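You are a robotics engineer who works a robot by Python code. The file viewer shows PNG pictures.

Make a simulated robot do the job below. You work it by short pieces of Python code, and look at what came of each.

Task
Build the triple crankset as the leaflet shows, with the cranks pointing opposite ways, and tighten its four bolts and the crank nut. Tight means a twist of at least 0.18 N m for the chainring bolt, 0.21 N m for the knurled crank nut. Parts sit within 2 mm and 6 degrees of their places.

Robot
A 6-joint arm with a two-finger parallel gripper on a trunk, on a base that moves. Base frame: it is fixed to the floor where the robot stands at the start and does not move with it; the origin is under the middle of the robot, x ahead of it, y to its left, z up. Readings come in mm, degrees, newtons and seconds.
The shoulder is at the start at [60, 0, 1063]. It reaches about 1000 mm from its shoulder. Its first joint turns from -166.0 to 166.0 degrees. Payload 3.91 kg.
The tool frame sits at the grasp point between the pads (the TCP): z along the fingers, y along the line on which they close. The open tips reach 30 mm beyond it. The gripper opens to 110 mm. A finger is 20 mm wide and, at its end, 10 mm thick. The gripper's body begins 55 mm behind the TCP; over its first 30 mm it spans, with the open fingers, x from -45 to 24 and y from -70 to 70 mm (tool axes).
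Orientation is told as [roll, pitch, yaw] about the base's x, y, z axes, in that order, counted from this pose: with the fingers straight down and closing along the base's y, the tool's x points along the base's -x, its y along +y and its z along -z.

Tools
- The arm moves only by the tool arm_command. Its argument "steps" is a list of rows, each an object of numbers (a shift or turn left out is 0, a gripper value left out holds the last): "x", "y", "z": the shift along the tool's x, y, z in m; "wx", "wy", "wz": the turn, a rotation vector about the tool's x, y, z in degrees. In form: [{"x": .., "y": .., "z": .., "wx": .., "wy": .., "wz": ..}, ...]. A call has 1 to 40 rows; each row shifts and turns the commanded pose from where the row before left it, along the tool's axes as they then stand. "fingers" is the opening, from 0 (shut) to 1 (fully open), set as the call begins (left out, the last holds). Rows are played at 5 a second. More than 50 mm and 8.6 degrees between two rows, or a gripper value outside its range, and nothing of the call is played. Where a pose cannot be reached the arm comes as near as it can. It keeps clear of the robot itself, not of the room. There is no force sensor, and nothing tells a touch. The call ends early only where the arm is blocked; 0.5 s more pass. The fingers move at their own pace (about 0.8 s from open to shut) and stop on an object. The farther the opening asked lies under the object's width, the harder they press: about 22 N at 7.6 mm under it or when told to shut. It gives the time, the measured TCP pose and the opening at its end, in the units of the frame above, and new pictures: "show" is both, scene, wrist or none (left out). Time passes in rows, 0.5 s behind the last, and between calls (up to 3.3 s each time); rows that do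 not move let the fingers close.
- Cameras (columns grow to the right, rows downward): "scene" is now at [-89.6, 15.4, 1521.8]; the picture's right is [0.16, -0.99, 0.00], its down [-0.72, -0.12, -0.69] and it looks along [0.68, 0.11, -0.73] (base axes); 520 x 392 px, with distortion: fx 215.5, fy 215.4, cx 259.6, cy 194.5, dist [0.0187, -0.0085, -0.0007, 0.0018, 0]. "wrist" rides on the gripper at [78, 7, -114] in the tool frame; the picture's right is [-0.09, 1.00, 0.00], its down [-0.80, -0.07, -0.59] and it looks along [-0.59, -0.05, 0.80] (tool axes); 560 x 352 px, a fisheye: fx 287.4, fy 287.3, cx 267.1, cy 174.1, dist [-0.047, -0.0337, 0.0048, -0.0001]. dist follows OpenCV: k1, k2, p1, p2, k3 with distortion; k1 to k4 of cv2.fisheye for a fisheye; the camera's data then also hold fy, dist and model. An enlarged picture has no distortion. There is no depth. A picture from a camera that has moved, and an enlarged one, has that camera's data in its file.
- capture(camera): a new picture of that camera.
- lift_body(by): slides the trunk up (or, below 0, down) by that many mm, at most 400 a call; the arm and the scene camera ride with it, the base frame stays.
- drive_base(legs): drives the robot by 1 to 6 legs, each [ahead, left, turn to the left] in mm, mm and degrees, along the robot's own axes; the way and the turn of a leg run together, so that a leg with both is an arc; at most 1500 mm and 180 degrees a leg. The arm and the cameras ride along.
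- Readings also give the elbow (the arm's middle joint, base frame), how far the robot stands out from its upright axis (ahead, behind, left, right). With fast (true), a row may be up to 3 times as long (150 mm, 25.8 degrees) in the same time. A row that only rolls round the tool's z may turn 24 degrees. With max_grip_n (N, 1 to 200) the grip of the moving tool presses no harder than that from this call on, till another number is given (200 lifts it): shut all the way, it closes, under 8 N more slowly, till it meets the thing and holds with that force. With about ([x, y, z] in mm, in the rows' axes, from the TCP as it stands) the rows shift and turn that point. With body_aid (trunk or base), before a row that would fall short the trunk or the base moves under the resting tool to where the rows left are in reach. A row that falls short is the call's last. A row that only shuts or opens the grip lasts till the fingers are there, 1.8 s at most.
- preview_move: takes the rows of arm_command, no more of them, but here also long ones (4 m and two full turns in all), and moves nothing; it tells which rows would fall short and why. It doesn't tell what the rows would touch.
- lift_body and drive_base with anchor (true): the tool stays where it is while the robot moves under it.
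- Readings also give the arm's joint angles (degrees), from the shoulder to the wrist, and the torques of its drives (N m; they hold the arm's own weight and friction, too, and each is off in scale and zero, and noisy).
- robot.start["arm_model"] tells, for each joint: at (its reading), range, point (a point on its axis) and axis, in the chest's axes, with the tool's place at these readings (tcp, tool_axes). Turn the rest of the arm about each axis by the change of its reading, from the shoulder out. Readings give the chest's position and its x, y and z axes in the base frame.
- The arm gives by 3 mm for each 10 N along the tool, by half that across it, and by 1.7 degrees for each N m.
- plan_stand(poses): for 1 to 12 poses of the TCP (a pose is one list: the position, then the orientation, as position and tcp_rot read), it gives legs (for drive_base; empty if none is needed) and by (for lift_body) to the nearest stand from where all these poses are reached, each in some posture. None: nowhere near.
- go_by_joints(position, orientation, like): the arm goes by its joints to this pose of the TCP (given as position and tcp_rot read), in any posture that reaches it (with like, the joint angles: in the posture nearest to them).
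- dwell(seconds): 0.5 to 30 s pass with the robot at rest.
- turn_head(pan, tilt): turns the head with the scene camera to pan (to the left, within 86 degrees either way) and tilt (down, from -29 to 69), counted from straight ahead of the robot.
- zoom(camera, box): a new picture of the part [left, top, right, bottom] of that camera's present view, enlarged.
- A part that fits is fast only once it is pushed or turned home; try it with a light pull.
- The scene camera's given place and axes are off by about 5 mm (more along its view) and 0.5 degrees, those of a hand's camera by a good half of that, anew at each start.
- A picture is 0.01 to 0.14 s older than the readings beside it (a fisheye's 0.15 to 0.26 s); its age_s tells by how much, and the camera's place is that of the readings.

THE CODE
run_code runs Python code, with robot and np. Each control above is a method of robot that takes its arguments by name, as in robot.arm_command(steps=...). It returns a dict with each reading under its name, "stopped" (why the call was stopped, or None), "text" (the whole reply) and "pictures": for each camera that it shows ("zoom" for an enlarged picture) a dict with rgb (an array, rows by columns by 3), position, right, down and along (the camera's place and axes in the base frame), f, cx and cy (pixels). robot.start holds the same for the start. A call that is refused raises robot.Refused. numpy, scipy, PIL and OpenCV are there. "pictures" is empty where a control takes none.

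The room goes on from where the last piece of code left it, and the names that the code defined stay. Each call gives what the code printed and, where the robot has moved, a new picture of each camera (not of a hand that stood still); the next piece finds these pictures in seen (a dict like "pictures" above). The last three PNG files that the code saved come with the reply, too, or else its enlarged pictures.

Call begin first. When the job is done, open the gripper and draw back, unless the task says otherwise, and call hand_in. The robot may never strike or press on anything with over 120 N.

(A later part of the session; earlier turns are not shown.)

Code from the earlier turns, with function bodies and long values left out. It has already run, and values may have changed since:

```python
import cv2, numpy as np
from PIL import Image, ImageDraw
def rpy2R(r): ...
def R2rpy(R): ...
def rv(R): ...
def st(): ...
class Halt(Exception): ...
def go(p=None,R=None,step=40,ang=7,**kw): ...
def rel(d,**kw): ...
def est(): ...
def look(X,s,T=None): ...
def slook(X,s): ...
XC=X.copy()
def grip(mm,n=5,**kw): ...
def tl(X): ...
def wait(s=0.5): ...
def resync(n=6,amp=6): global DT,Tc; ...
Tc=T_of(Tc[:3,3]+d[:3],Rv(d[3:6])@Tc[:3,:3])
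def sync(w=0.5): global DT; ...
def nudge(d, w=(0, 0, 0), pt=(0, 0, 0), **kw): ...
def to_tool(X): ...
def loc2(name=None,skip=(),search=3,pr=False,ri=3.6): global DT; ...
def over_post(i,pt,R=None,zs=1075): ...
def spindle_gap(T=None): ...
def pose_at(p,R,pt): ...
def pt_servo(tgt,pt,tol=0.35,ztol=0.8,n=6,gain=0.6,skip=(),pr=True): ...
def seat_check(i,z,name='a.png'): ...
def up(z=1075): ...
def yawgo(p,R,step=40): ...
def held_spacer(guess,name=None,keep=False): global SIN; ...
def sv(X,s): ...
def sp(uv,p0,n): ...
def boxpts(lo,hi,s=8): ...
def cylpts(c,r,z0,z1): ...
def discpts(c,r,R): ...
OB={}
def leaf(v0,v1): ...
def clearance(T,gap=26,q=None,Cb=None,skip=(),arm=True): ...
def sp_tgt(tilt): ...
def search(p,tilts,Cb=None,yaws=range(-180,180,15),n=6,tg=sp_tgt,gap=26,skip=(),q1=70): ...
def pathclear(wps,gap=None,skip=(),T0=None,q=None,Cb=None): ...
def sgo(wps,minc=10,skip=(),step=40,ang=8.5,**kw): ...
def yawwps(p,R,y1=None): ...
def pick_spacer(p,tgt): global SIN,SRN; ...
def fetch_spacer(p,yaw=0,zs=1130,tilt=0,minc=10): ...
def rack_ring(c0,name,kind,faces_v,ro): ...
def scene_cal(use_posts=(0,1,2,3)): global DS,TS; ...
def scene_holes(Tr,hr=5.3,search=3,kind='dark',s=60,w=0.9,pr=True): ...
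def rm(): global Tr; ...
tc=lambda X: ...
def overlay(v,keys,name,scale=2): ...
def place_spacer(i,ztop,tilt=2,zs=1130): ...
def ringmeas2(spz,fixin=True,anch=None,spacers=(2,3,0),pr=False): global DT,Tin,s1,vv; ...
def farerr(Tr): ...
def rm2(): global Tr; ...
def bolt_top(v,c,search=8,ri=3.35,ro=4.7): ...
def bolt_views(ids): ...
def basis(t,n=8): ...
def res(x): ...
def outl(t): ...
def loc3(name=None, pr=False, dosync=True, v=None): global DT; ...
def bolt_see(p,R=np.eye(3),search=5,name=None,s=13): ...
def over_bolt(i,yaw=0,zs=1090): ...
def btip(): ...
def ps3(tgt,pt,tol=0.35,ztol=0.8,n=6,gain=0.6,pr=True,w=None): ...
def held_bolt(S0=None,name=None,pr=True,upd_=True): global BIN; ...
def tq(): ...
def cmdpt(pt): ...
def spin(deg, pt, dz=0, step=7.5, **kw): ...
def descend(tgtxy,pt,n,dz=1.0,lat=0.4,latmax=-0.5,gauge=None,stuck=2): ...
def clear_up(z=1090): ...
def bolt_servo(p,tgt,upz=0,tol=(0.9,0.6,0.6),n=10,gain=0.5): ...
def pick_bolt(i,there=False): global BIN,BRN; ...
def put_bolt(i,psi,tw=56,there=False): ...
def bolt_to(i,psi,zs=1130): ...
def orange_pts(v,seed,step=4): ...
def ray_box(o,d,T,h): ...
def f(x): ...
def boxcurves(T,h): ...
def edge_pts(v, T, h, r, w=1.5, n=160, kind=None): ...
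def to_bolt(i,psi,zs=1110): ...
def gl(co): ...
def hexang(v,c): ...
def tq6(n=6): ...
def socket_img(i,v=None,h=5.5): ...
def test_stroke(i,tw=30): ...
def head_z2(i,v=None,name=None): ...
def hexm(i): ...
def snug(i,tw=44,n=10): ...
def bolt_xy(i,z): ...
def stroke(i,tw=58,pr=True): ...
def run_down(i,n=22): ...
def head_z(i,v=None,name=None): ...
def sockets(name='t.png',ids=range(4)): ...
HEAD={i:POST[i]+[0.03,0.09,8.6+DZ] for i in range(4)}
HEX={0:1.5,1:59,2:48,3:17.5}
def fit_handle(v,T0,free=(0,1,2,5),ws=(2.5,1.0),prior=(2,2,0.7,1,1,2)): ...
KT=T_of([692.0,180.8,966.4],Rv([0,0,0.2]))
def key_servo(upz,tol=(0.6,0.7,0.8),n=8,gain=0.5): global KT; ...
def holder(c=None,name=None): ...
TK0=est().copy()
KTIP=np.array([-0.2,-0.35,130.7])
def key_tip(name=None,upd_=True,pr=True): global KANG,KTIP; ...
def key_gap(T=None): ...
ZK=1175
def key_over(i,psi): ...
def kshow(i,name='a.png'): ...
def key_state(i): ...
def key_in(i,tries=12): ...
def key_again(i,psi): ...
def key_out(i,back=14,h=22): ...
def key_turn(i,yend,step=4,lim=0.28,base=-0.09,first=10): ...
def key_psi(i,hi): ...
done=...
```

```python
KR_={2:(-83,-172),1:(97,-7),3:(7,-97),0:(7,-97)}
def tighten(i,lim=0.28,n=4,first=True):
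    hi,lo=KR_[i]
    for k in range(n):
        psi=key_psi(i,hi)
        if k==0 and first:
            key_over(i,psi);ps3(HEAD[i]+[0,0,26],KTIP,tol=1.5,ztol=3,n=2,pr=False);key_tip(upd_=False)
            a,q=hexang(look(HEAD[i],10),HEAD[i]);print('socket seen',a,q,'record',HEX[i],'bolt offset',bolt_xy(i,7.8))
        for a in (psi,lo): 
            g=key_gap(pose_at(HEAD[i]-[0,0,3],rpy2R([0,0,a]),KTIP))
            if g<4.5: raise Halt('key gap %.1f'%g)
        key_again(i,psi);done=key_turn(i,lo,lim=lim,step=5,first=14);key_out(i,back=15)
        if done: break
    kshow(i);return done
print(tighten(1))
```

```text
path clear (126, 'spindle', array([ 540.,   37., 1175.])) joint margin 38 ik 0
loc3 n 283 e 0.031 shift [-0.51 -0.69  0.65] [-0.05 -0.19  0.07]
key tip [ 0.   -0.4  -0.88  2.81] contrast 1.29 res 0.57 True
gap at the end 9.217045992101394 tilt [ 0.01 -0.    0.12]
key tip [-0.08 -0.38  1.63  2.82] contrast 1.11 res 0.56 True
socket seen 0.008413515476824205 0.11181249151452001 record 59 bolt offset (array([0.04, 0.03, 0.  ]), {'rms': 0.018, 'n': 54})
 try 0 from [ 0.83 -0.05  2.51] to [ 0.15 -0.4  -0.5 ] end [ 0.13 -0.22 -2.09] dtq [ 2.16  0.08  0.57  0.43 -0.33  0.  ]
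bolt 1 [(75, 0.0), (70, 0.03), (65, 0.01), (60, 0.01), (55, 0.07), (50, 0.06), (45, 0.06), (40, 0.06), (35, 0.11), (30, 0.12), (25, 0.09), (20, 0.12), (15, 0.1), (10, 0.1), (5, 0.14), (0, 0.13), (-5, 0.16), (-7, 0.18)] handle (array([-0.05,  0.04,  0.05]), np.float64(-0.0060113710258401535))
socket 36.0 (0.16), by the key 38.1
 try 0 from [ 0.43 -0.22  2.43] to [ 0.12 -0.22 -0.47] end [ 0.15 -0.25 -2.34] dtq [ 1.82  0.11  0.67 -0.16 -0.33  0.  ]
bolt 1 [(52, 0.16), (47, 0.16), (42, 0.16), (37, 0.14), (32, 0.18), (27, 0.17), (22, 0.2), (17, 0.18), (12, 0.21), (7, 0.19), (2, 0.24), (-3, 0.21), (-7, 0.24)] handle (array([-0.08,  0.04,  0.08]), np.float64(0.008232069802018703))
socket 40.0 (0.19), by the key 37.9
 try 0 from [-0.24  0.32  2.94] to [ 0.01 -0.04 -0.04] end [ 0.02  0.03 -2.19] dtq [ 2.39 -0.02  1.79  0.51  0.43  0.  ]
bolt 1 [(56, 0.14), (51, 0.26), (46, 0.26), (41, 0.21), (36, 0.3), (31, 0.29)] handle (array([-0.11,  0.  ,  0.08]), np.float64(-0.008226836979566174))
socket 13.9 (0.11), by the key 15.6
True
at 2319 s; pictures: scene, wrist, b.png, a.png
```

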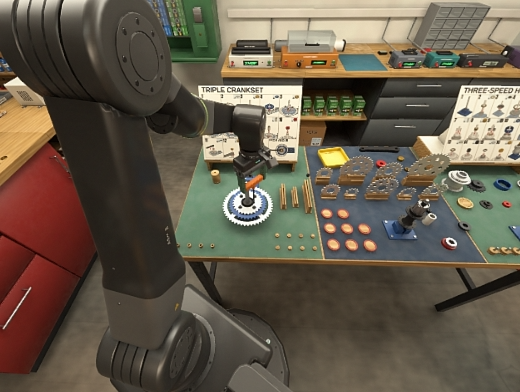

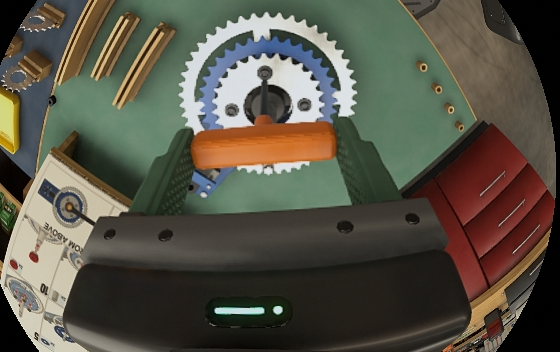

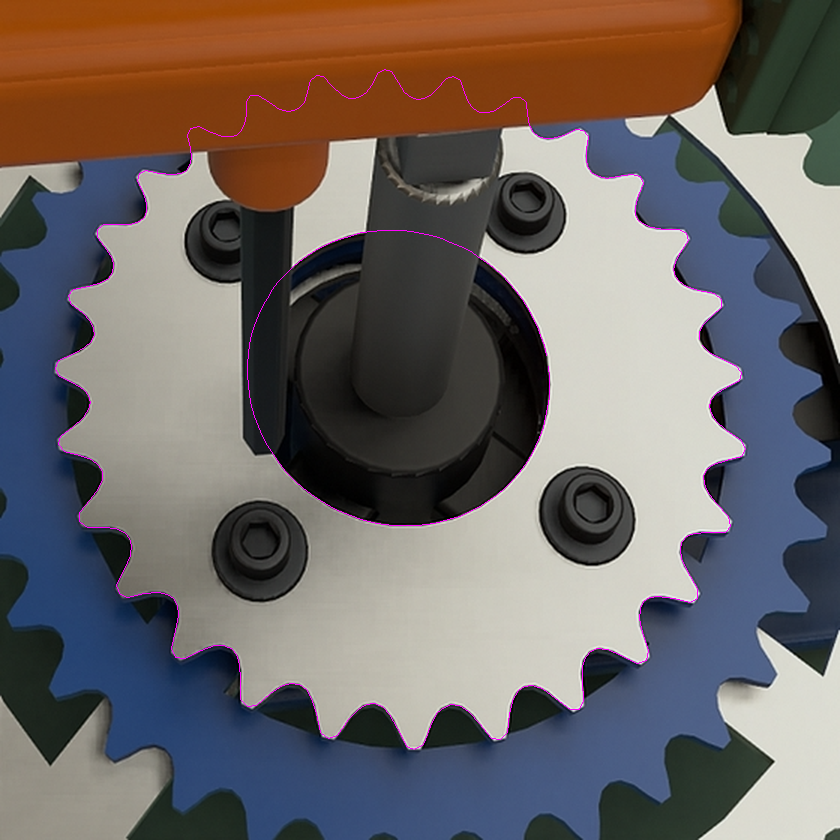

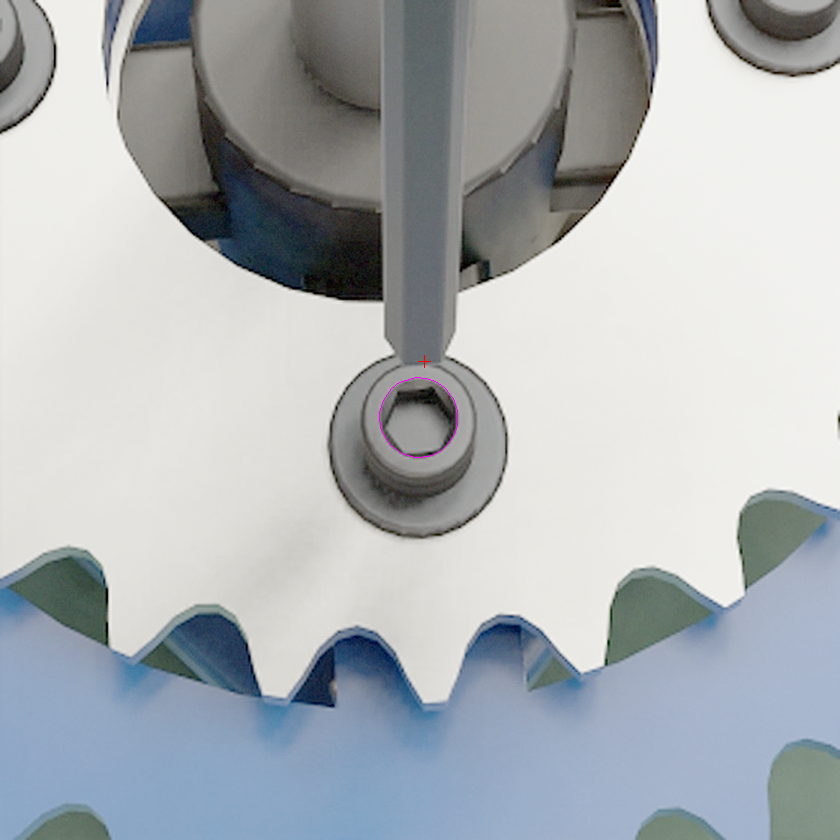

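```python
print(tighten(3))
```

```text
path clear (125, 'spindle', array([ 522.,   -2., 1175.])) joint margin 37 ik 0
loc3 n 308 e 0.027 shift [ 0.04 -0.11  0.23] [-0.02  0.11  0.14]
key tip [ 0.2  -0.21 -0.17  2.8 ] contrast 1.04 res 0.33 True
gap at the end 14.26379553510871 tilt [-0.08  0.14  0.18]
key tip [ 0.21 -0.22 -1.09  2.79] contrast 1.65 res 0.42 True
socket seen 13.55923744308923 0.09606585187111277 record 17.5 bolt offset (array([-0.02,  0.18,  0.  ]), {'rms': 0.018, 'n': 54})
 try 0 from [-0.72 -0.26  2.38] to [-0.24  0.09 -0.16] end [-0.1   0.2  -2.35] dtq [ 1.35  0.   -0.32  0.02 -0.57 -0.01]
bolt 3 [(-26, -0.01), (-32, -0.03), (-37, 0.01), (-42, 0.02), (-47, 0.04), (-52, 0.03), (-57, 0.04), (-62, 0.05), (-67, 0.06), (-72, 0.1), (-77, 0.14), (-82, 0.08), (-87, 0.15), (-92, 0.14), (-96, 0.14), (-97, 0.18)] handle (array([-0.07,  0.03,  0.04]), np.float64(0.008412537635873489))
socket 5.2 (0.14), by the key 7.5
 try 0 from [ 0.06 -0.14  3.82] to [ 0.02  0.05 -2.02] end [ 0.06  0.05 -2.33] dtq [ 2.12 -0.14 -0.17  0.27 -0.77 -0.03]
bolt 3 [(-39, 0.16), (-44, 0.16), (-49, 0.21), (-54, 0.17), (-59, 0.2), (-64, 0.26), (-69, 0.23), (-74, 0.25), (-79, 0.26), (-84, 0.29), (-89, 0.29)] handle (array([-0.05,  0.01, -0.01]), np.float64(-0.056545986909980424))
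socket 12.6 (0.08), by the key 15.6
True
at 2401 s; pictures: scene, wrist, b.png, a.png
```

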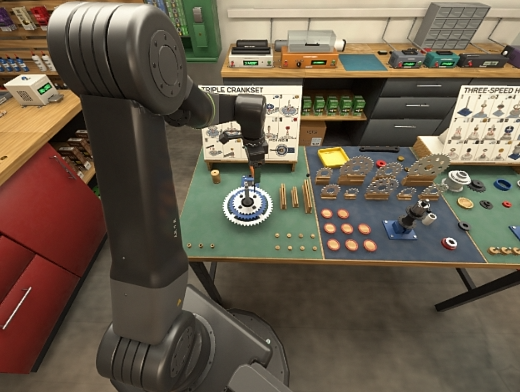

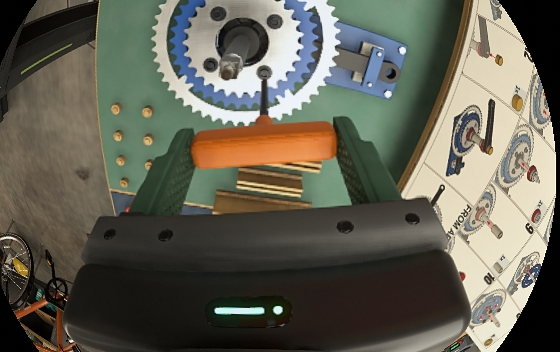

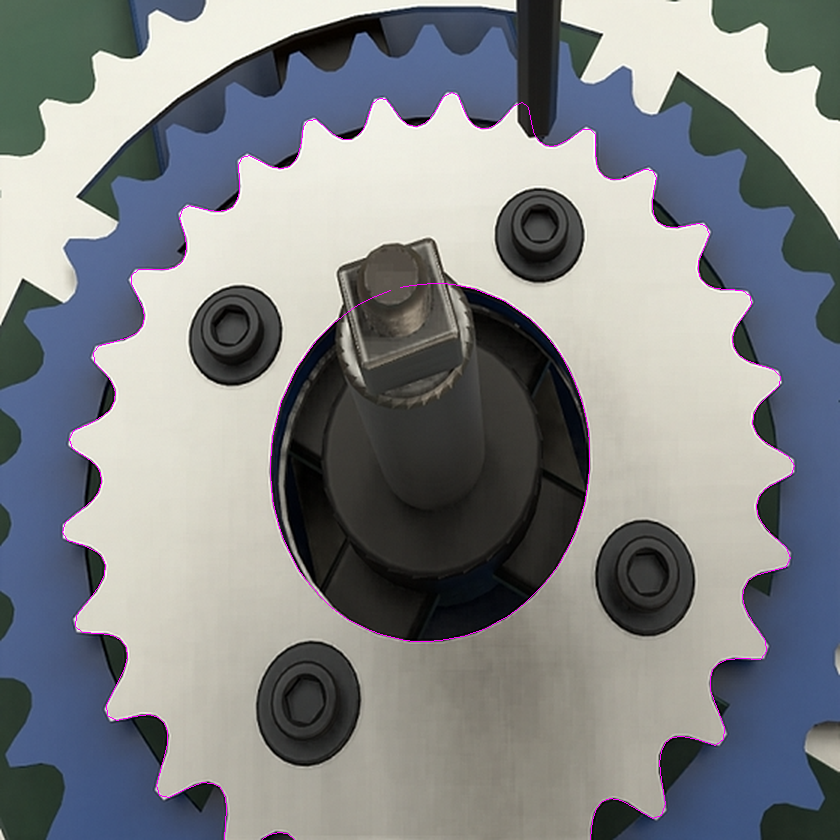

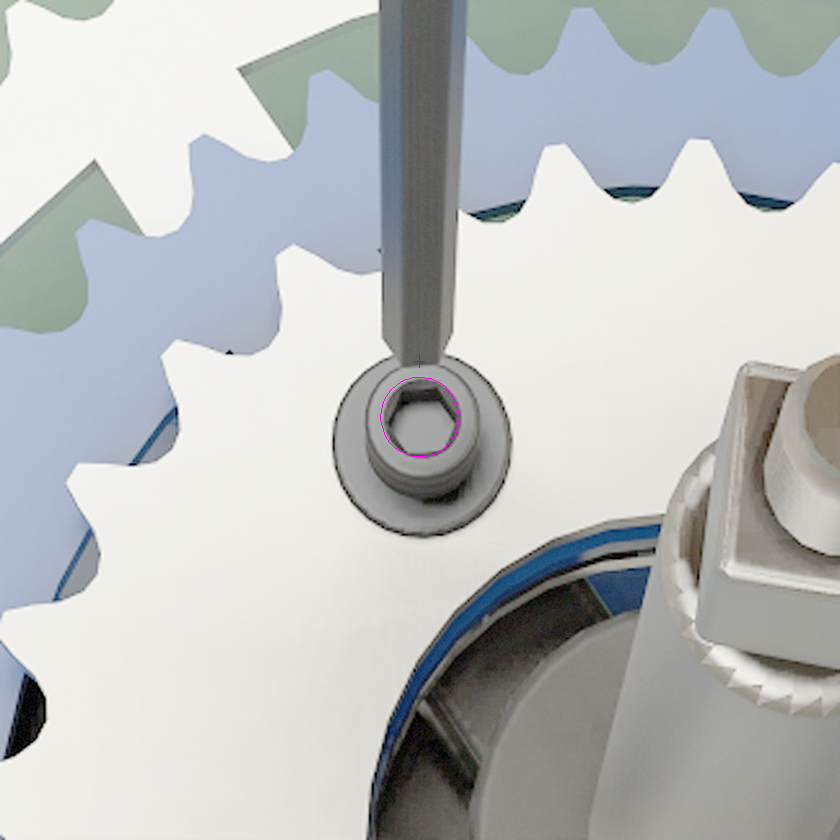

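```python
print(tighten(0))
```

```text
path clear (128, 'spindle', array([ 542.,   11., 1175.])) joint margin 38 ik 0
loc3 n 283 e 0.028 shift [0.21 0.53 0.16] [-0.07  0.03 -0.02]
key tip [-0.09  0.91 -5.52  3.46] contrast 0.00 res 0.90 False
gap at the end 18.27719102085122 tilt [-0.1  -0.04 -0.59]
key tip [ 0.52 -0.23  0.43  2.8 ] contrast 0.76 res 0.33 True
socket seen 57.708584597151734 0.1172956994744426 record 1.5 bolt offset (array([-0.08,  0.15,  0.  ]), {'rms': 0.017, 'n': 54})
 try 0 from [-0.4   0.54  2.73] to [-0.42  0.1   0.36] end [-0.25  0.16 -2.3 ] dtq [ 1.28  0.06  1.09  0.32  0.2  -0.01]
bolt 0 [(-42, -0.02), (-48, -0.02), (-53, -0.03), (-58, -0.02), (-63, -0.02), (-68, -0.04), (-73, -0.01), (-78, 0.02), (-83, 0.01), (-88, -0.01), (-93, 0.02), (-97, 0.04)] handle (array([-0.1 ,  0.05,  0.06]), np.float64(-0.03413909654137251))
socket 60.0 (0.08), by the key 7.3
 try 0 from [-0.08  0.26  2.82] to [-0.07  0.01 -0.91] end [-0.11  0.09 -2.26] dtq [ 2.22 -0.04  1.46  0.13  0.27  0.  ]
bolt 0 [(-44, 0.06), (-49, 0.05), (-54, 0.09), (-59, 0.05), (-64, 0.07), (-69, 0.14), (-74, 0.14), (-79, 0.14), (-84, 0.16), (-89, 0.18), (-94, 0.19), (-97, 0.19)] handle (array([-0.08,  0.03,  0.02]), np.float64(-0.021763214528551338))
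socket 3.6 (0.09), by the key 7.2
 try 0 from [-0.12 -0.2   2.25] to [-0.28  0.22  0.74] end [ 0.22 -0.07 -2.43] dtq [ 2.93 -0.02  1.39  0.28 -0.46  0.02]
bolt 0 [(-40, 0.22), (-45, 0.19), (-50, 0.24), (-55, 0.24), (-60, 0.26), (-65, 0.28), (-70, 0.26), (-75, 0.3), (-80, 0.31)] handle (array([-0.12,  0.02,  0.07]), np.float64(-0.033103689328115346))
socket 28.2 (0.08), by the key 23.8
True
at 2509 s; pictures: scene, wrist, b.png, a.png
```

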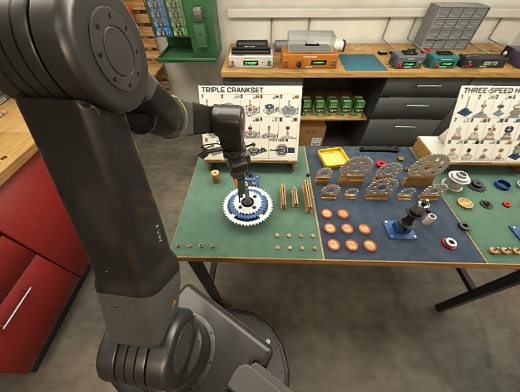

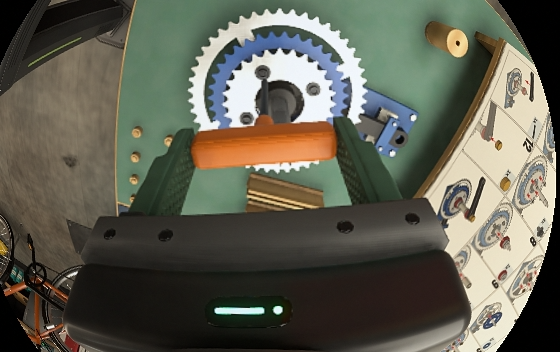

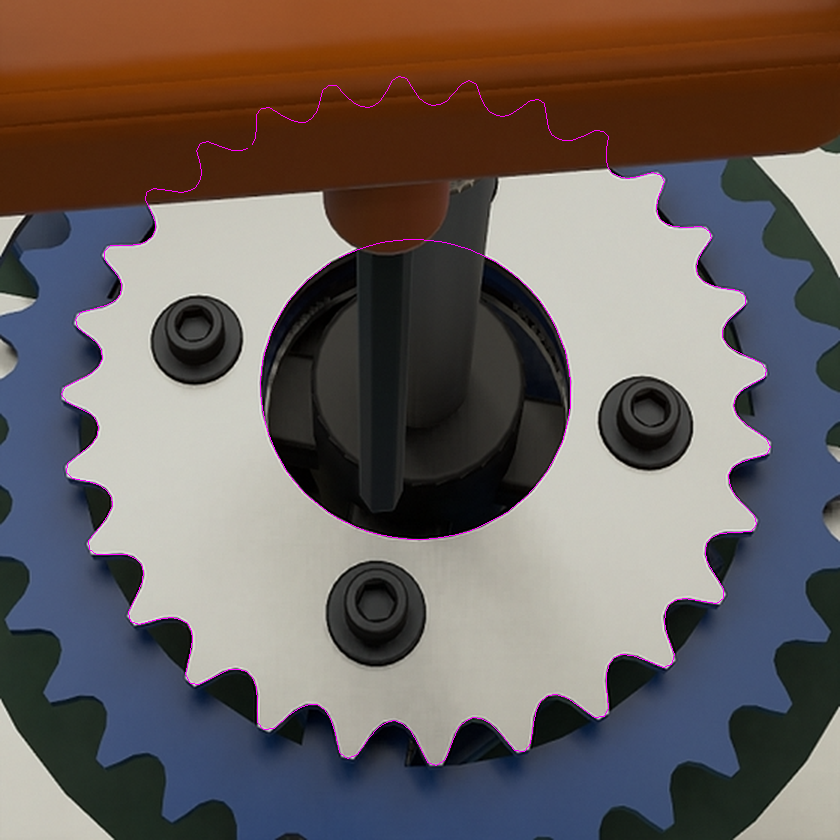

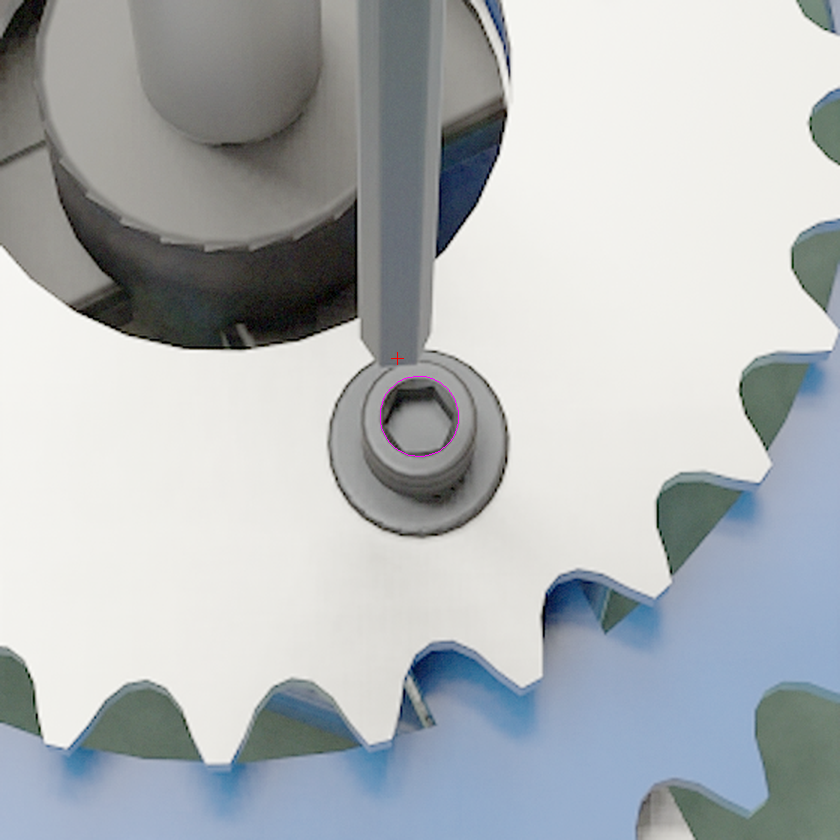

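```python
def tighten(i,lim=0.28,n=3,first=True):
    hi,lo=KR_[i]
    for k in range(n):
        psi=key_psi(i,hi)
        if k==0 and first:
            key_over(i,psi);ps3(HEAD[i]+[0,0,28],KTIP,tol=1.5,ztol=3,n=2,pr=False);key_tip()
            a,q=hexang(look(HEAD[i],10),HEAD[i]);print('socket seen',a,q,'record',HEX[i])
        for a in (psi,lo): 
            g=key_gap(pose_at(HEAD[i]-[0,0,3],rpy2R([0,0,a]),KTIP))
            if g<4.5: raise Halt('key gap %.1f'%g)
        key_again(i,psi);done=key_turn(i,lo,lim=lim,step=3,first=12);key_out(i,back=15)
        if done: break
    kshow(i);return done
HEX[2]=4
print(tighten(2)); print(tighten(1))
```

```text
path clear (125, 'spindle', array([ 555.,   52., 1175.])) joint margin 38 ik 0
loc3 n 291 e 0.027 shift [ 1.15 -0.2   0.  ] [ 0.14 -0.03  0.12]
key tip [ 0.69 -0.21 -0.12  2.81] contrast 1.52 res 0.39 True
gap at the end 7.065030101076841 tilt [-0.16 -0.2  -0.58]
key tip [ 0.73 -0.18 -0.64  2.78] contrast 1.65 res 0.54 True
socket seen 1.831353513952985 0.06585874193964242 record 4
 try 0 from [-0.36 -0.19  3.11] to [-0.03  0.11 -1.06] end [ 0.06  0.1  -2.39] dtq [ 2.08 -0.17  1.3   0.09 -0.06  0.  ]
bolt 2 [(-98, 0.18), (-101, 0.26), (-104, 0.28), (-107, 0.28), (-110, 0.32)] handle (array([-0.07,  0.04, -0.02]), np.float64(-0.06515394732391114))
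socket 52.2 (0.13), by the key 54.1
True
path clear (125, 'spindle', array([ 544.,   42., 1175.])) joint margin 38 ik 0
loc3 n 274 e 0.027 shift [ 0.31 -0.68  0.49] [-0.04 -0.01 -0.06]
key tip [ 1.24 -0.7   1.65  2.8 ] contrast -0.16 res 0.60 False
gap at the end 18.573161807196733 tilt [-0.04  0.2  -0.86]
key tip [ 0.79 -0.19 -0.7   2.79] contrast 1.52 res 0.12 True
socket seen 15.563631100771369 0.11832803899727423 record 13.909557372749424
 try 0 from [-0.31 -0.13  3.69] to [-0.12 -0.04 -0.66] end [-0.06 -0.15 -2.48] dtq [ 1.93 -0.02  0.65  0.22 -0.42  0.01]
bolt 1 [(32, 0.24), (29, 0.25), (26, 0.28), (23, 0.28), (20, 0.26), (17, 0.29), (14, 0.28)] handle (array([-0.07,  0.02, -0.04]), np.float64(-0.053392719266417456))
socket 57.2 (0.10), by the key 58.1
True
at 2579 s; pictures: scene, wrist, b.png, a.png
```

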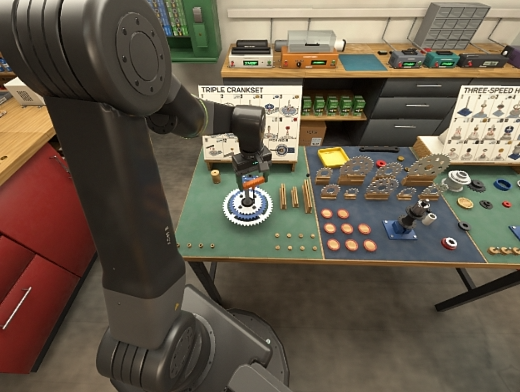

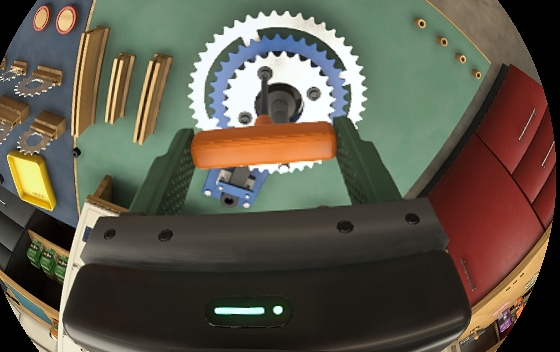

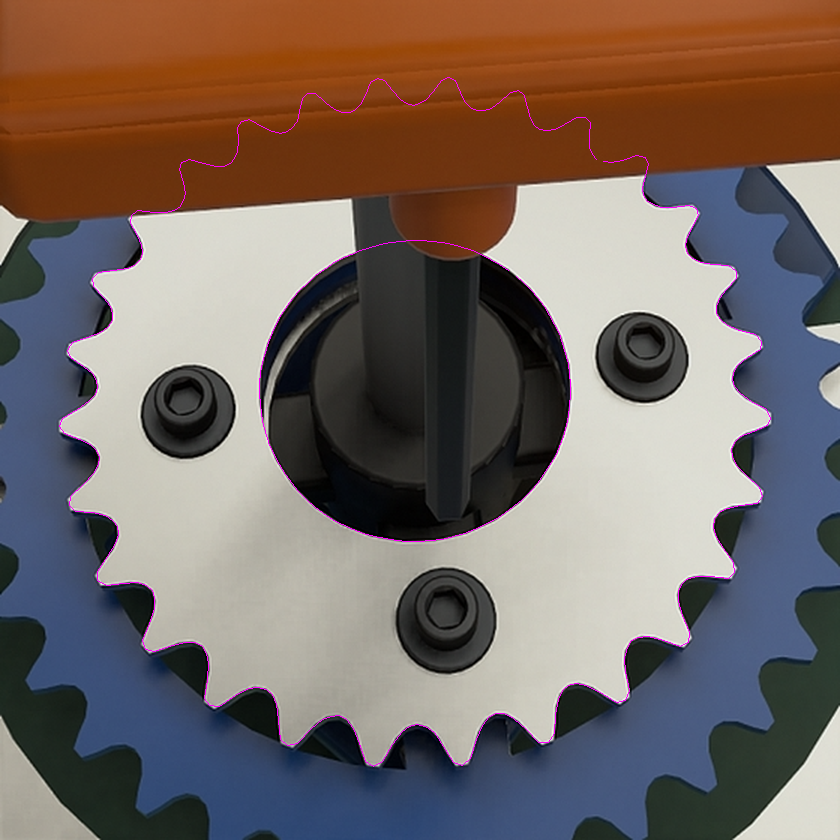

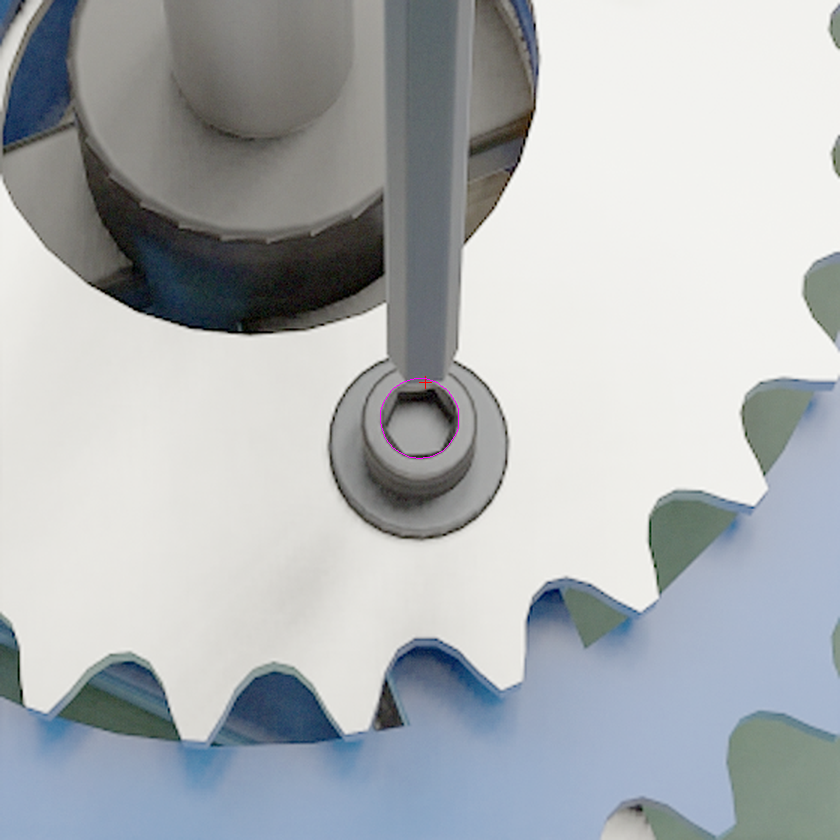

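```python
HEX[3]=14; HEX[0]=26
print(tighten(3)); print(tighten(0))
```

```text
path clear (125, 'spindle', array([ 528.,   -2., 1175.])) joint margin 37 ik 0
loc3 n 307 e 0.027 shift [0.44 0.17 0.04] [ 0.01  0.09 -0.04]
key tip [ 0.75 -0.18 -0.33  2.8 ] contrast 0.73 res 0.38 True
gap at the end 16.159344605021538 tilt [-0.02  0.1  -0.61]
key tip [ 0.75 -0.19 -1.16  2.79] contrast 1.67 res 0.32 True
socket seen 17.078603054766955 0.09800993384518902 record 14
 try 0 from [ 0.37 -0.35  3.75] to [-0.39  0.11 -1.14] end [-0.29  0.02 -2.47] dtq [ 1.09 -0.08  0.8   0.12 -0.12  0.03]
bolt 3 [(-28, 0.27), (-31, 0.32)] handle (array([-0.13,  0.  ,  0.02]), np.float64(-0.05881718742903604))
socket 12.2 (0.04), by the key 13.3
True
path clear (126, 'spindle', array([ 501.,   52., 1175.])) joint margin 39 ik 0
loc3 n 291 e 0.030 shift [-0.47 -0.16  0.14] [ 0.07  0.06 -0.06]
key tip [ 1.31  0.16 -1.85  2.13] contrast 0.53 res 0.70 True
gap at the end 9.610931522802728 tilt [ 0.19 -0.01 -0.71]
key tip [ 0.73 -0.15 -0.18  2.79] contrast 1.62 res 0.36 True
socket seen 28.045615780152747 0.0439594860102023 record 26
 try 0 from [0.43 0.06 3.2 ] to [-0.17  0.34 -0.73] end [-0.19  0.07 -2.37] dtq [ 1.23 -0.1   0.81 -0.11  0.    0.  ]
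bolt 0 [(-16, 0.03), (-19, 0.3), (-22, 0.3)] handle (array([-0.09,  0.01, -0.03]), np.float64(-0.02855524661299098))
socket 24.2 (0.07), by the key 22.4
True
at 2636 s; pictures: scene, wrist, b.png, a.png
```

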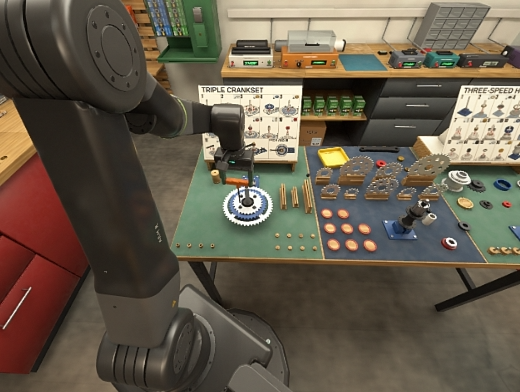

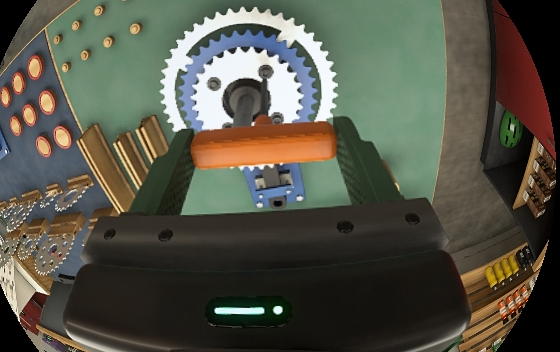

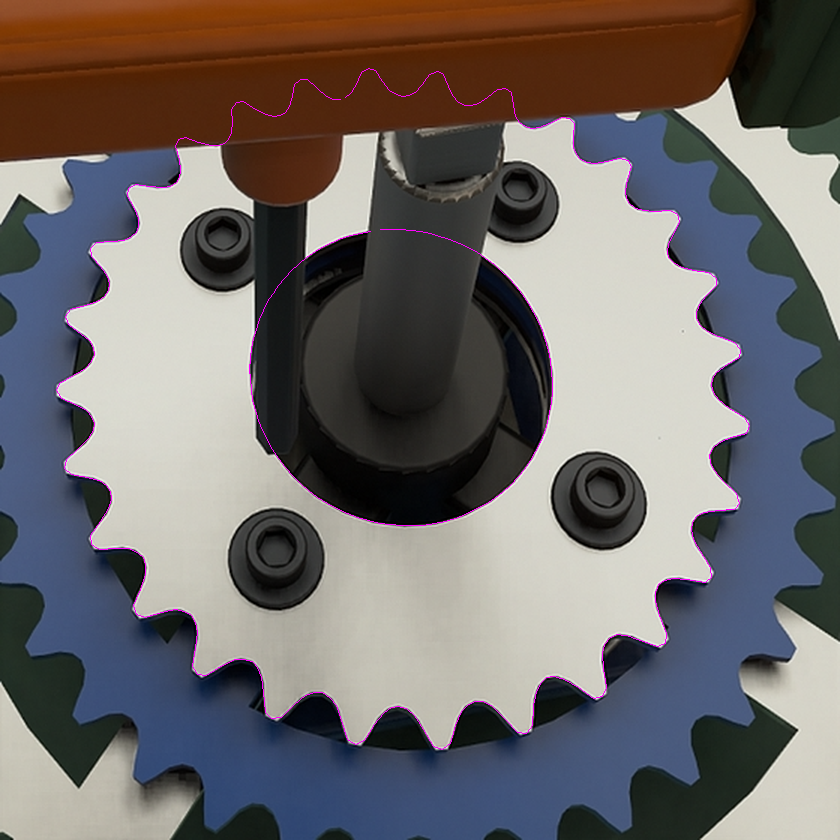

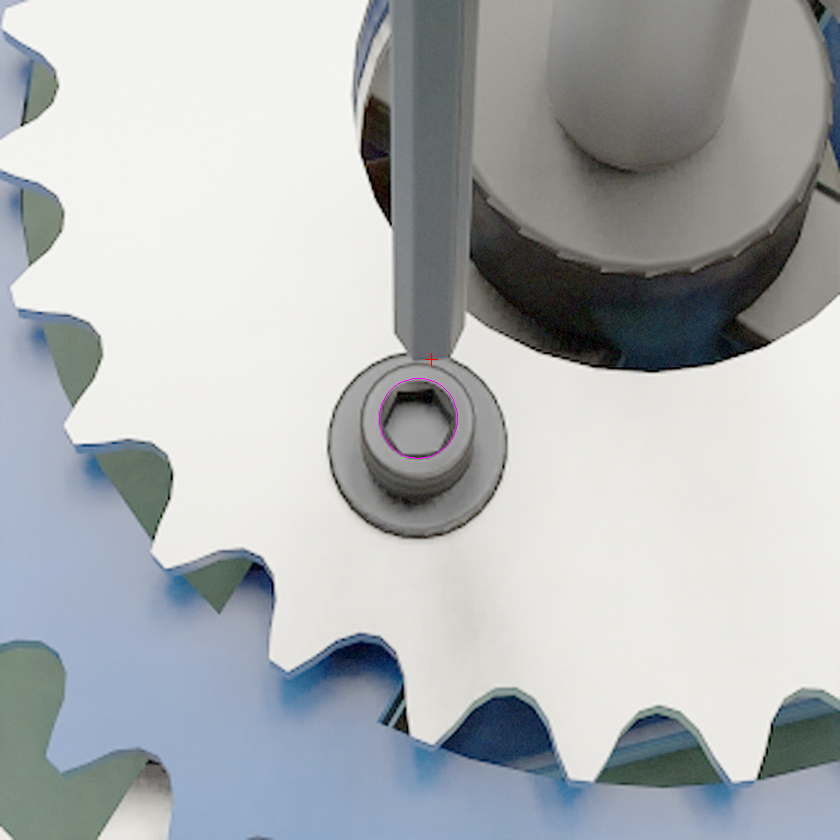

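```python
go([Tc[0,3],Tc[1,3],ZK],step=20); resync(4,5)
HH=np.array([691.3,180.8,904.4]); R=rpy2R([0,0,0.25]); q=HH-R@KTIP
sgo([([q[0],q[1],ZK],R),([q[0],q[1],q[2]+40],R)],skip=('key',)); sync(); print(holder(name='a.png'),tl(KTIP))
def hold_err(dz):
    sync();c,rs,inf=holder()
    if inf['n']<45 or abs(rs[0]-17.85)>0.3: raise Halt('holder not seen %s %s'%(rs,inf))
    o=(est()@XC)[:3,3];c=o+(c-o)*17.85/rs[0];return c+[0,0,dz]-tl(KTIP)
for dz,tol in ((15,1),(4,0.5)):
    for k in range(8):
        d=hold_err(dz);print(dz,d)
        if np.hypot(*d[:2])<tol and abs(d[2])<1.2: break
        nudge(d*np.where(abs(d)>1.5,0.9,0.45),pt=KTIP,step=6)
    if dz==15: key_tip()
v=look(HH,14); v.show('b.png',1.5)
```

```text
resync [ 1.3   0.58 -3.31  0.05  0.03 -0.59] sd [0.72 0.34 0.46 0.08 0.18 0.11]
path clear (111, 'leafL', array([ 692.,  181., 1075.])) joint margin 27 ik 0
(array([692.48, 181.32, 904.4 ]), [np.float64(17.969345718572146)], {'rms': 0.017, 'n': 85}) [691.13 183.26 946.02]
15 [  0.8   -1.88 -24.71]
15 [ 0.66  2.56 -2.31]
15 [-0.21 -0.6  -0.2 ]
key tip [ 0.54 -0.13  0.02  2.94] contrast 0.68 res 0.32 True
4 [ -0.42  -0.54 -11.34]
4 [-0.94  0.91 -0.74]
4 [-0.37  0.33  0.04]
at 2652 s; pictures: scene, wrist, a.png, b.png
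```

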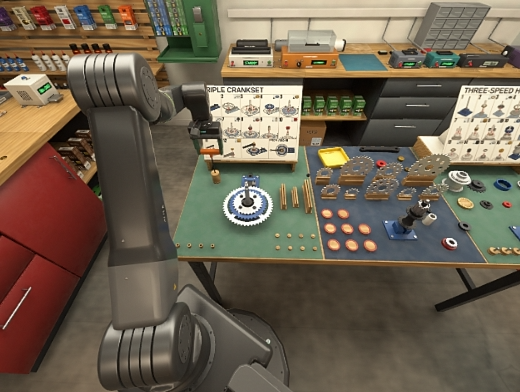

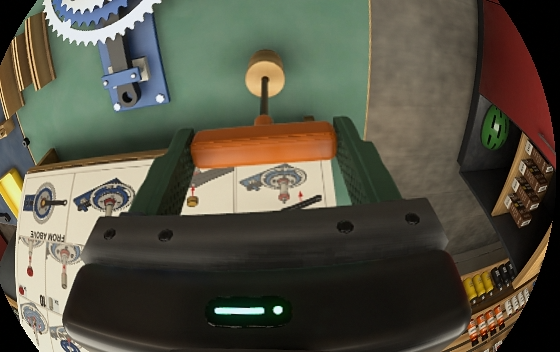

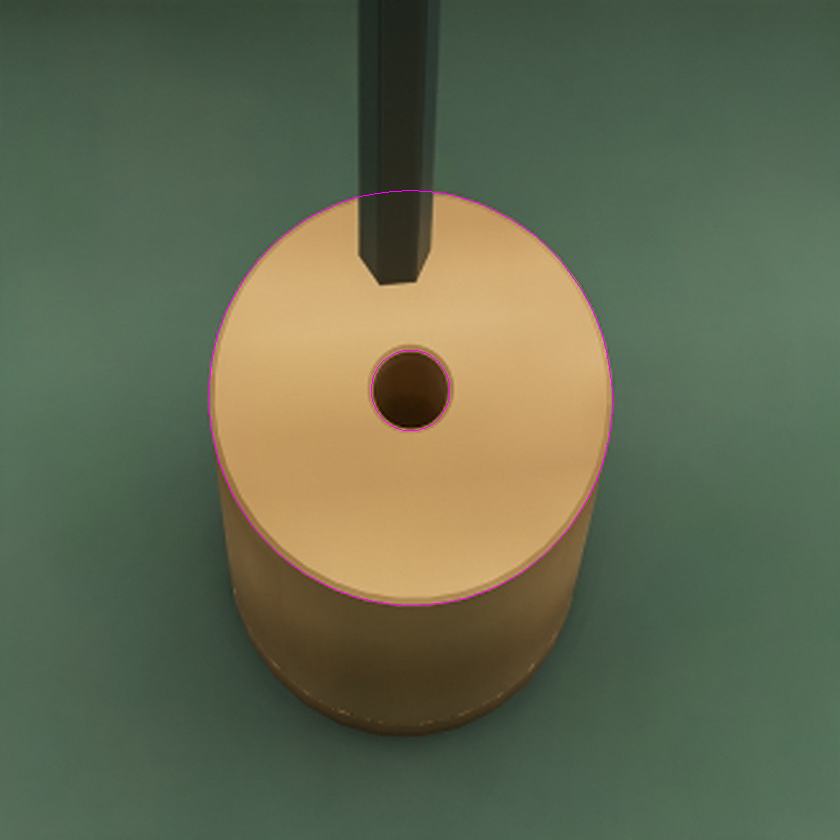

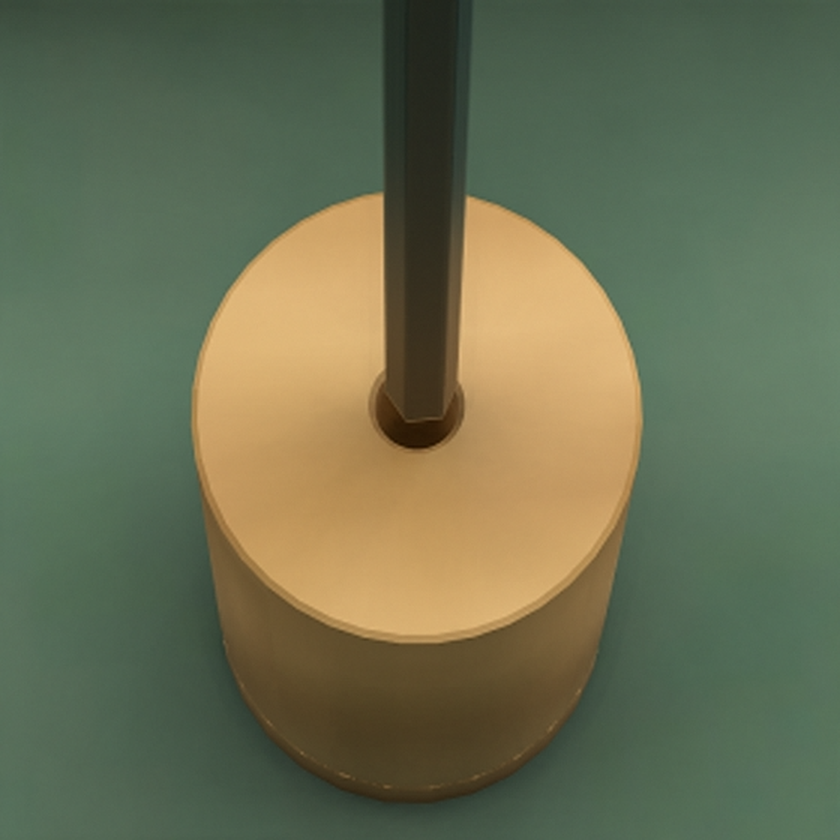

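```python
t0=tq()
for dz in (2.5,2.5,2,3,5,8,8,8,8,3,2,1.5,1):
    d=hold_err(0)
    if tl([0,0,0])[2]-dz<TK0[2,3]-0.8: dz=tl([0,0,0])[2]-(TK0[2,3]-0.3)
    if dz<0.4: break
    nudge([d[0]*0.35,d[1]*0.35,-dz],pt=KTIP,step=3);sync();dq=tq()-t0;print(-d,tl([0,0,0])[2]-TK0[2,3],dq[1:])
    if dq[1]>3.5: break
st(); v=look(tl([0,0,50]),60); v.show('a.png',1.5)
```

```text
[ 0.33 -0.29  3.94] 50.27441154548205 [-0.26 -0.07 -0.14  0.02  0.03  0.  ]
[0.4  0.94 1.05] 49.260721430491685 [ 0.03  0.   -0.19  0.02  0.04 -0.01]
[-0.15  0.16 -0.16] 46.6871629432826 [-0.33 -0.04 -0.15  0.01  0.03 -0.01]
[ 0.41  0.46 -2.97] 43.75371584040931 [ 0.41 -0.01 -0.01  0.    0.26  0.  ]
[ 0.26 -0.43 -6.06] 38.61251412565184 [-0.43 -0.1   0.02 -0.13  0.24 -0.01]
[  0.34  -0.54 -11.13] 30.70818796334663 [-0.06 -0.04  0.13  0.03  0.03  0.01]
[  0.3   -0.21 -19.6 ] 22.849642795824593 [-0.23  0.04  0.47  0.17  0.27  0.01]
[  0.23   0.19 -26.68] 14.328033781114073 [-0.86 -0.05  0.15  0.19  0.12 -0.01]
[  0.22   0.27 -35.38] 7.317200402042772 [-0.31 -0.06  0.17  0.27 -0.1   0.  ]
[  0.35   0.26 -42.09] 3.100488389772522 [-0.46 -0.06  0.44  0.24  0.    0.  ]
[  0.41   0.21 -45.98] 1.6216446536503781 [-0.44 -0.07  0.94  0.31  0.24  0.01]
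[  0.34   0.22 -48.25] 1.9130913640744893 [1.97 0.06 1.92 0.51 0.3  0.  ]
[  0.34   0.2  -48.7 ] 1.5207569547404773 [ 2.36  0.01  1.46  0.46 -0.02 -0.01]
t2674 cmd [690.75 181.22 985.73] [0.   0.   0.25] | meas-cmd [ 1.66 -0.12  3.07] [-0.3  -0.1  -0.05] gap 79.2 J [50.4, 56.6, 0.0, 58.3, -0.3, 64.9, 8.1]
at 2674 s; pictures: scene, wrist, a.png
```

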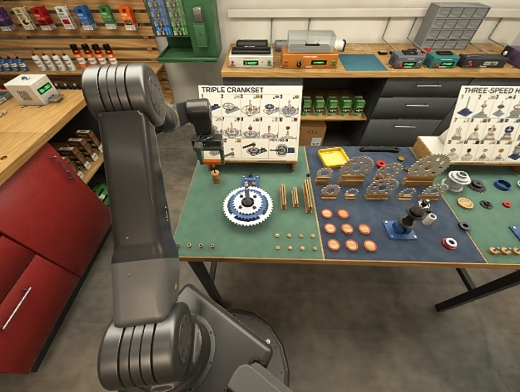

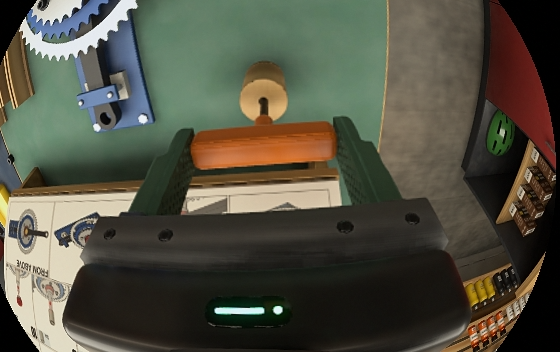

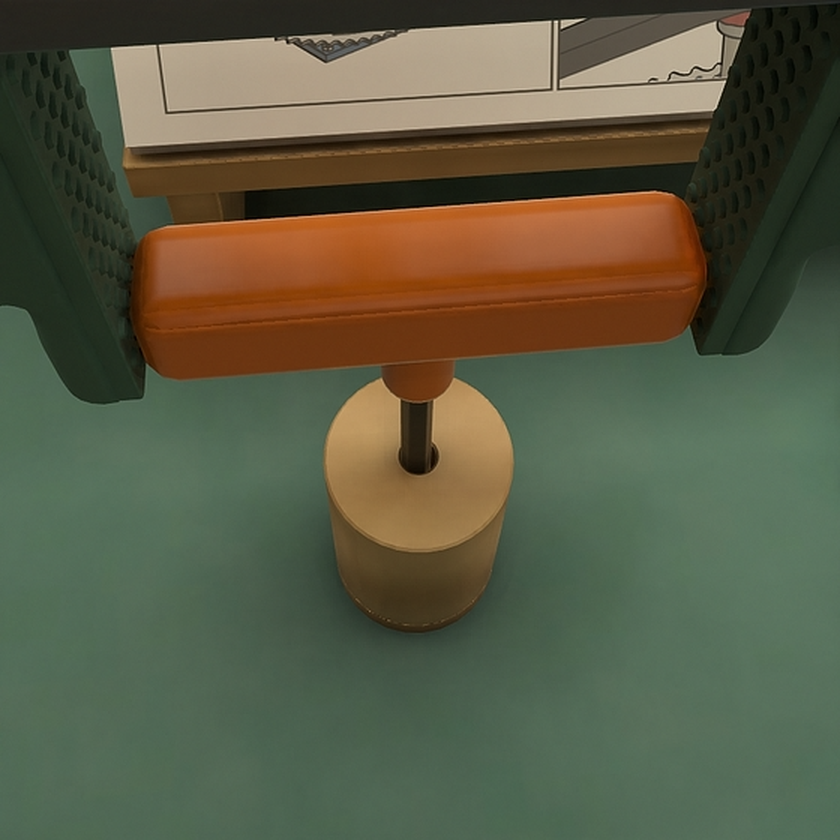

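```python
nudge([0,0,1.2]); grip(100,5); wait(); rel([0,0,20],step=7); rel([0,0,60],step=20); sync()
v=look(KT[:3,3],55); T,n,e=fit_handle(v,KT,ws=(4,2,1)); print(T[:3,3],rv(T[:3,:3]),n)
sgo([([690,181,1120],None),([440,200,1130],[0,0,0])]); grip(60,2); wait()
a=robot.zoom(camera='scene',box=[221,114,261,141])['pictures']['zoom']['rgb']
b=robot.zoom(camera='scene',box=[261,114,301,141])['pictures']['zoom']['rgb']
c=robot.zoom(camera='scene',box=[201,137,251,163])['pictures']['zoom']['rgb']
d=robot.zoom(camera='scene',box=[248,137,298,163])['pictures']['zoom']['rgb']
Image.fromarray(np.hstack([a,b])).resize((1400,int(1400*a.shape[0]/(2*a.shape[1]))),Image.LANCZOS).save('a.png')
Image.fromarray(np.hstack([c,d])).resize((1400,int(1400*c.shape[0]/(2*c.shape[1]))),Image.LANCZOS).save('b.png')
```

```text
[690.89 180.98 966.13] [0.   0.   0.33] 140
path clear (88, 'key', array([ 690.,  181., 1093.])) joint margin 35 ik 0
at 2684 s; pictures: scene, wrist, a.png, b.png
```

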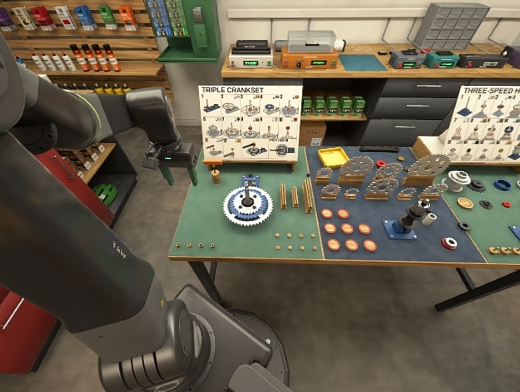

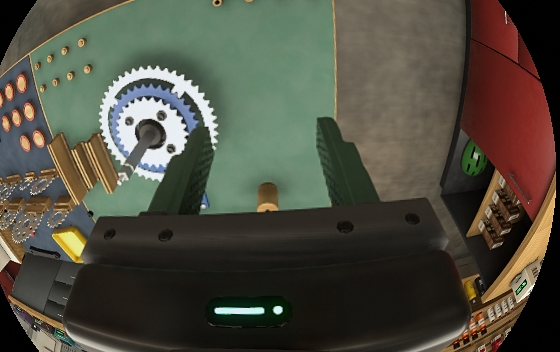

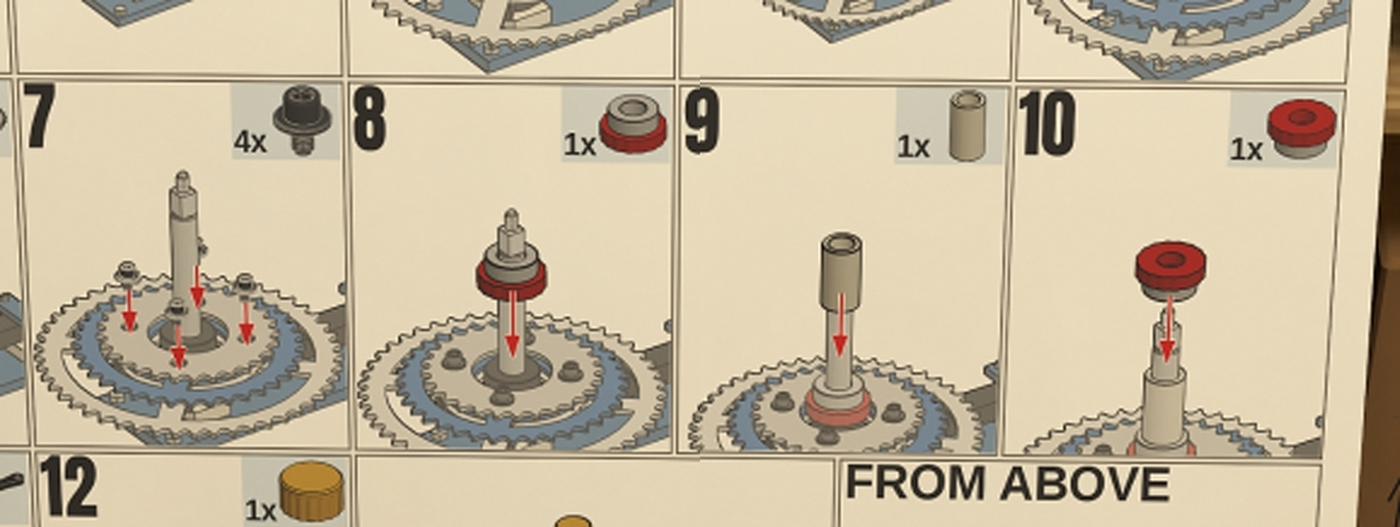

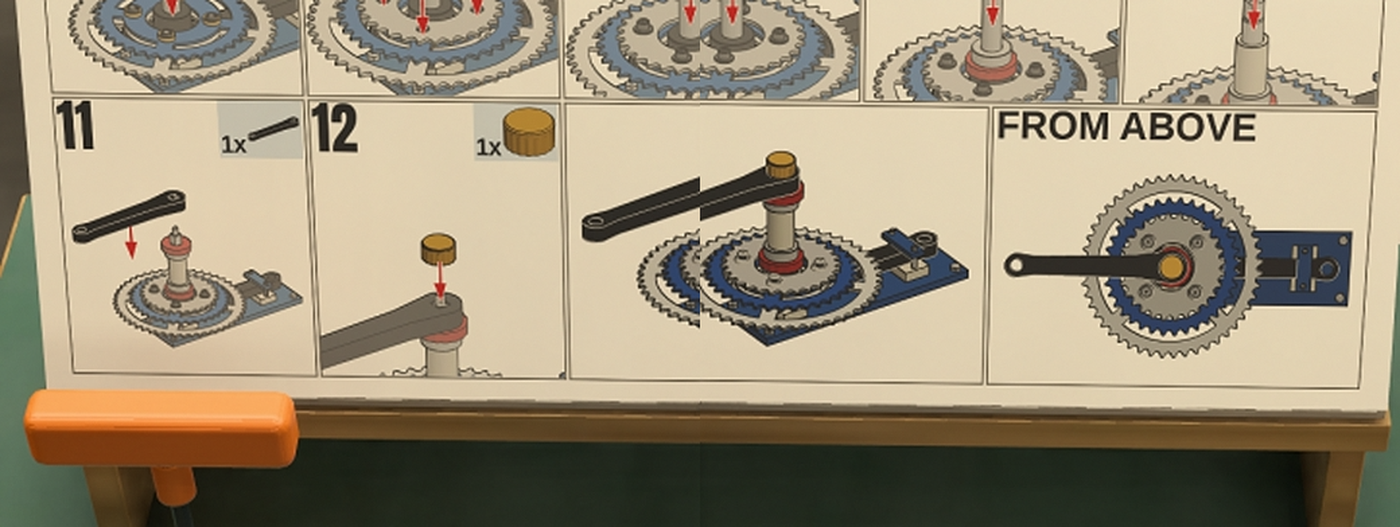

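```python
for k in ('cup1','sleeve','cup2','nut','crank','hub','gears','tray','racks'): print(k,OB[k].min(0),OB[k].max(0),len(OB[k]))
s1=slook([600,-650,870],260); s1.show('a.png',2)
```

```text
cup1 [ 372.6  -722.28  850.  ] [ 416.6  -678.72  871.  ] 78
sleeve [ 472.89 -677.4   850.  ] [ 499.5 -650.6  901. ] 121
cup2 [ 781.   -614.78  850.  ] [ 825.   -571.22  871.  ] 78
nut [ 837. -715.  850.] [ 861. -691.  866.] 35
crank [ 898. -715.  850.] [ 930. -520.  868.] 306
hub [ 410. -601.  850.] [ 488. -501. 1035.] 1064
gears [ 532.   -714.89  850.  ] [ 793. -235.  866.] 118
tray [ 778. -457.  855.] [ 930. -305.  872.] 200
racks [ 519. -234.  850.] [ 668. -110.  905.] 768
at 2684 s; pictures: a.png
```

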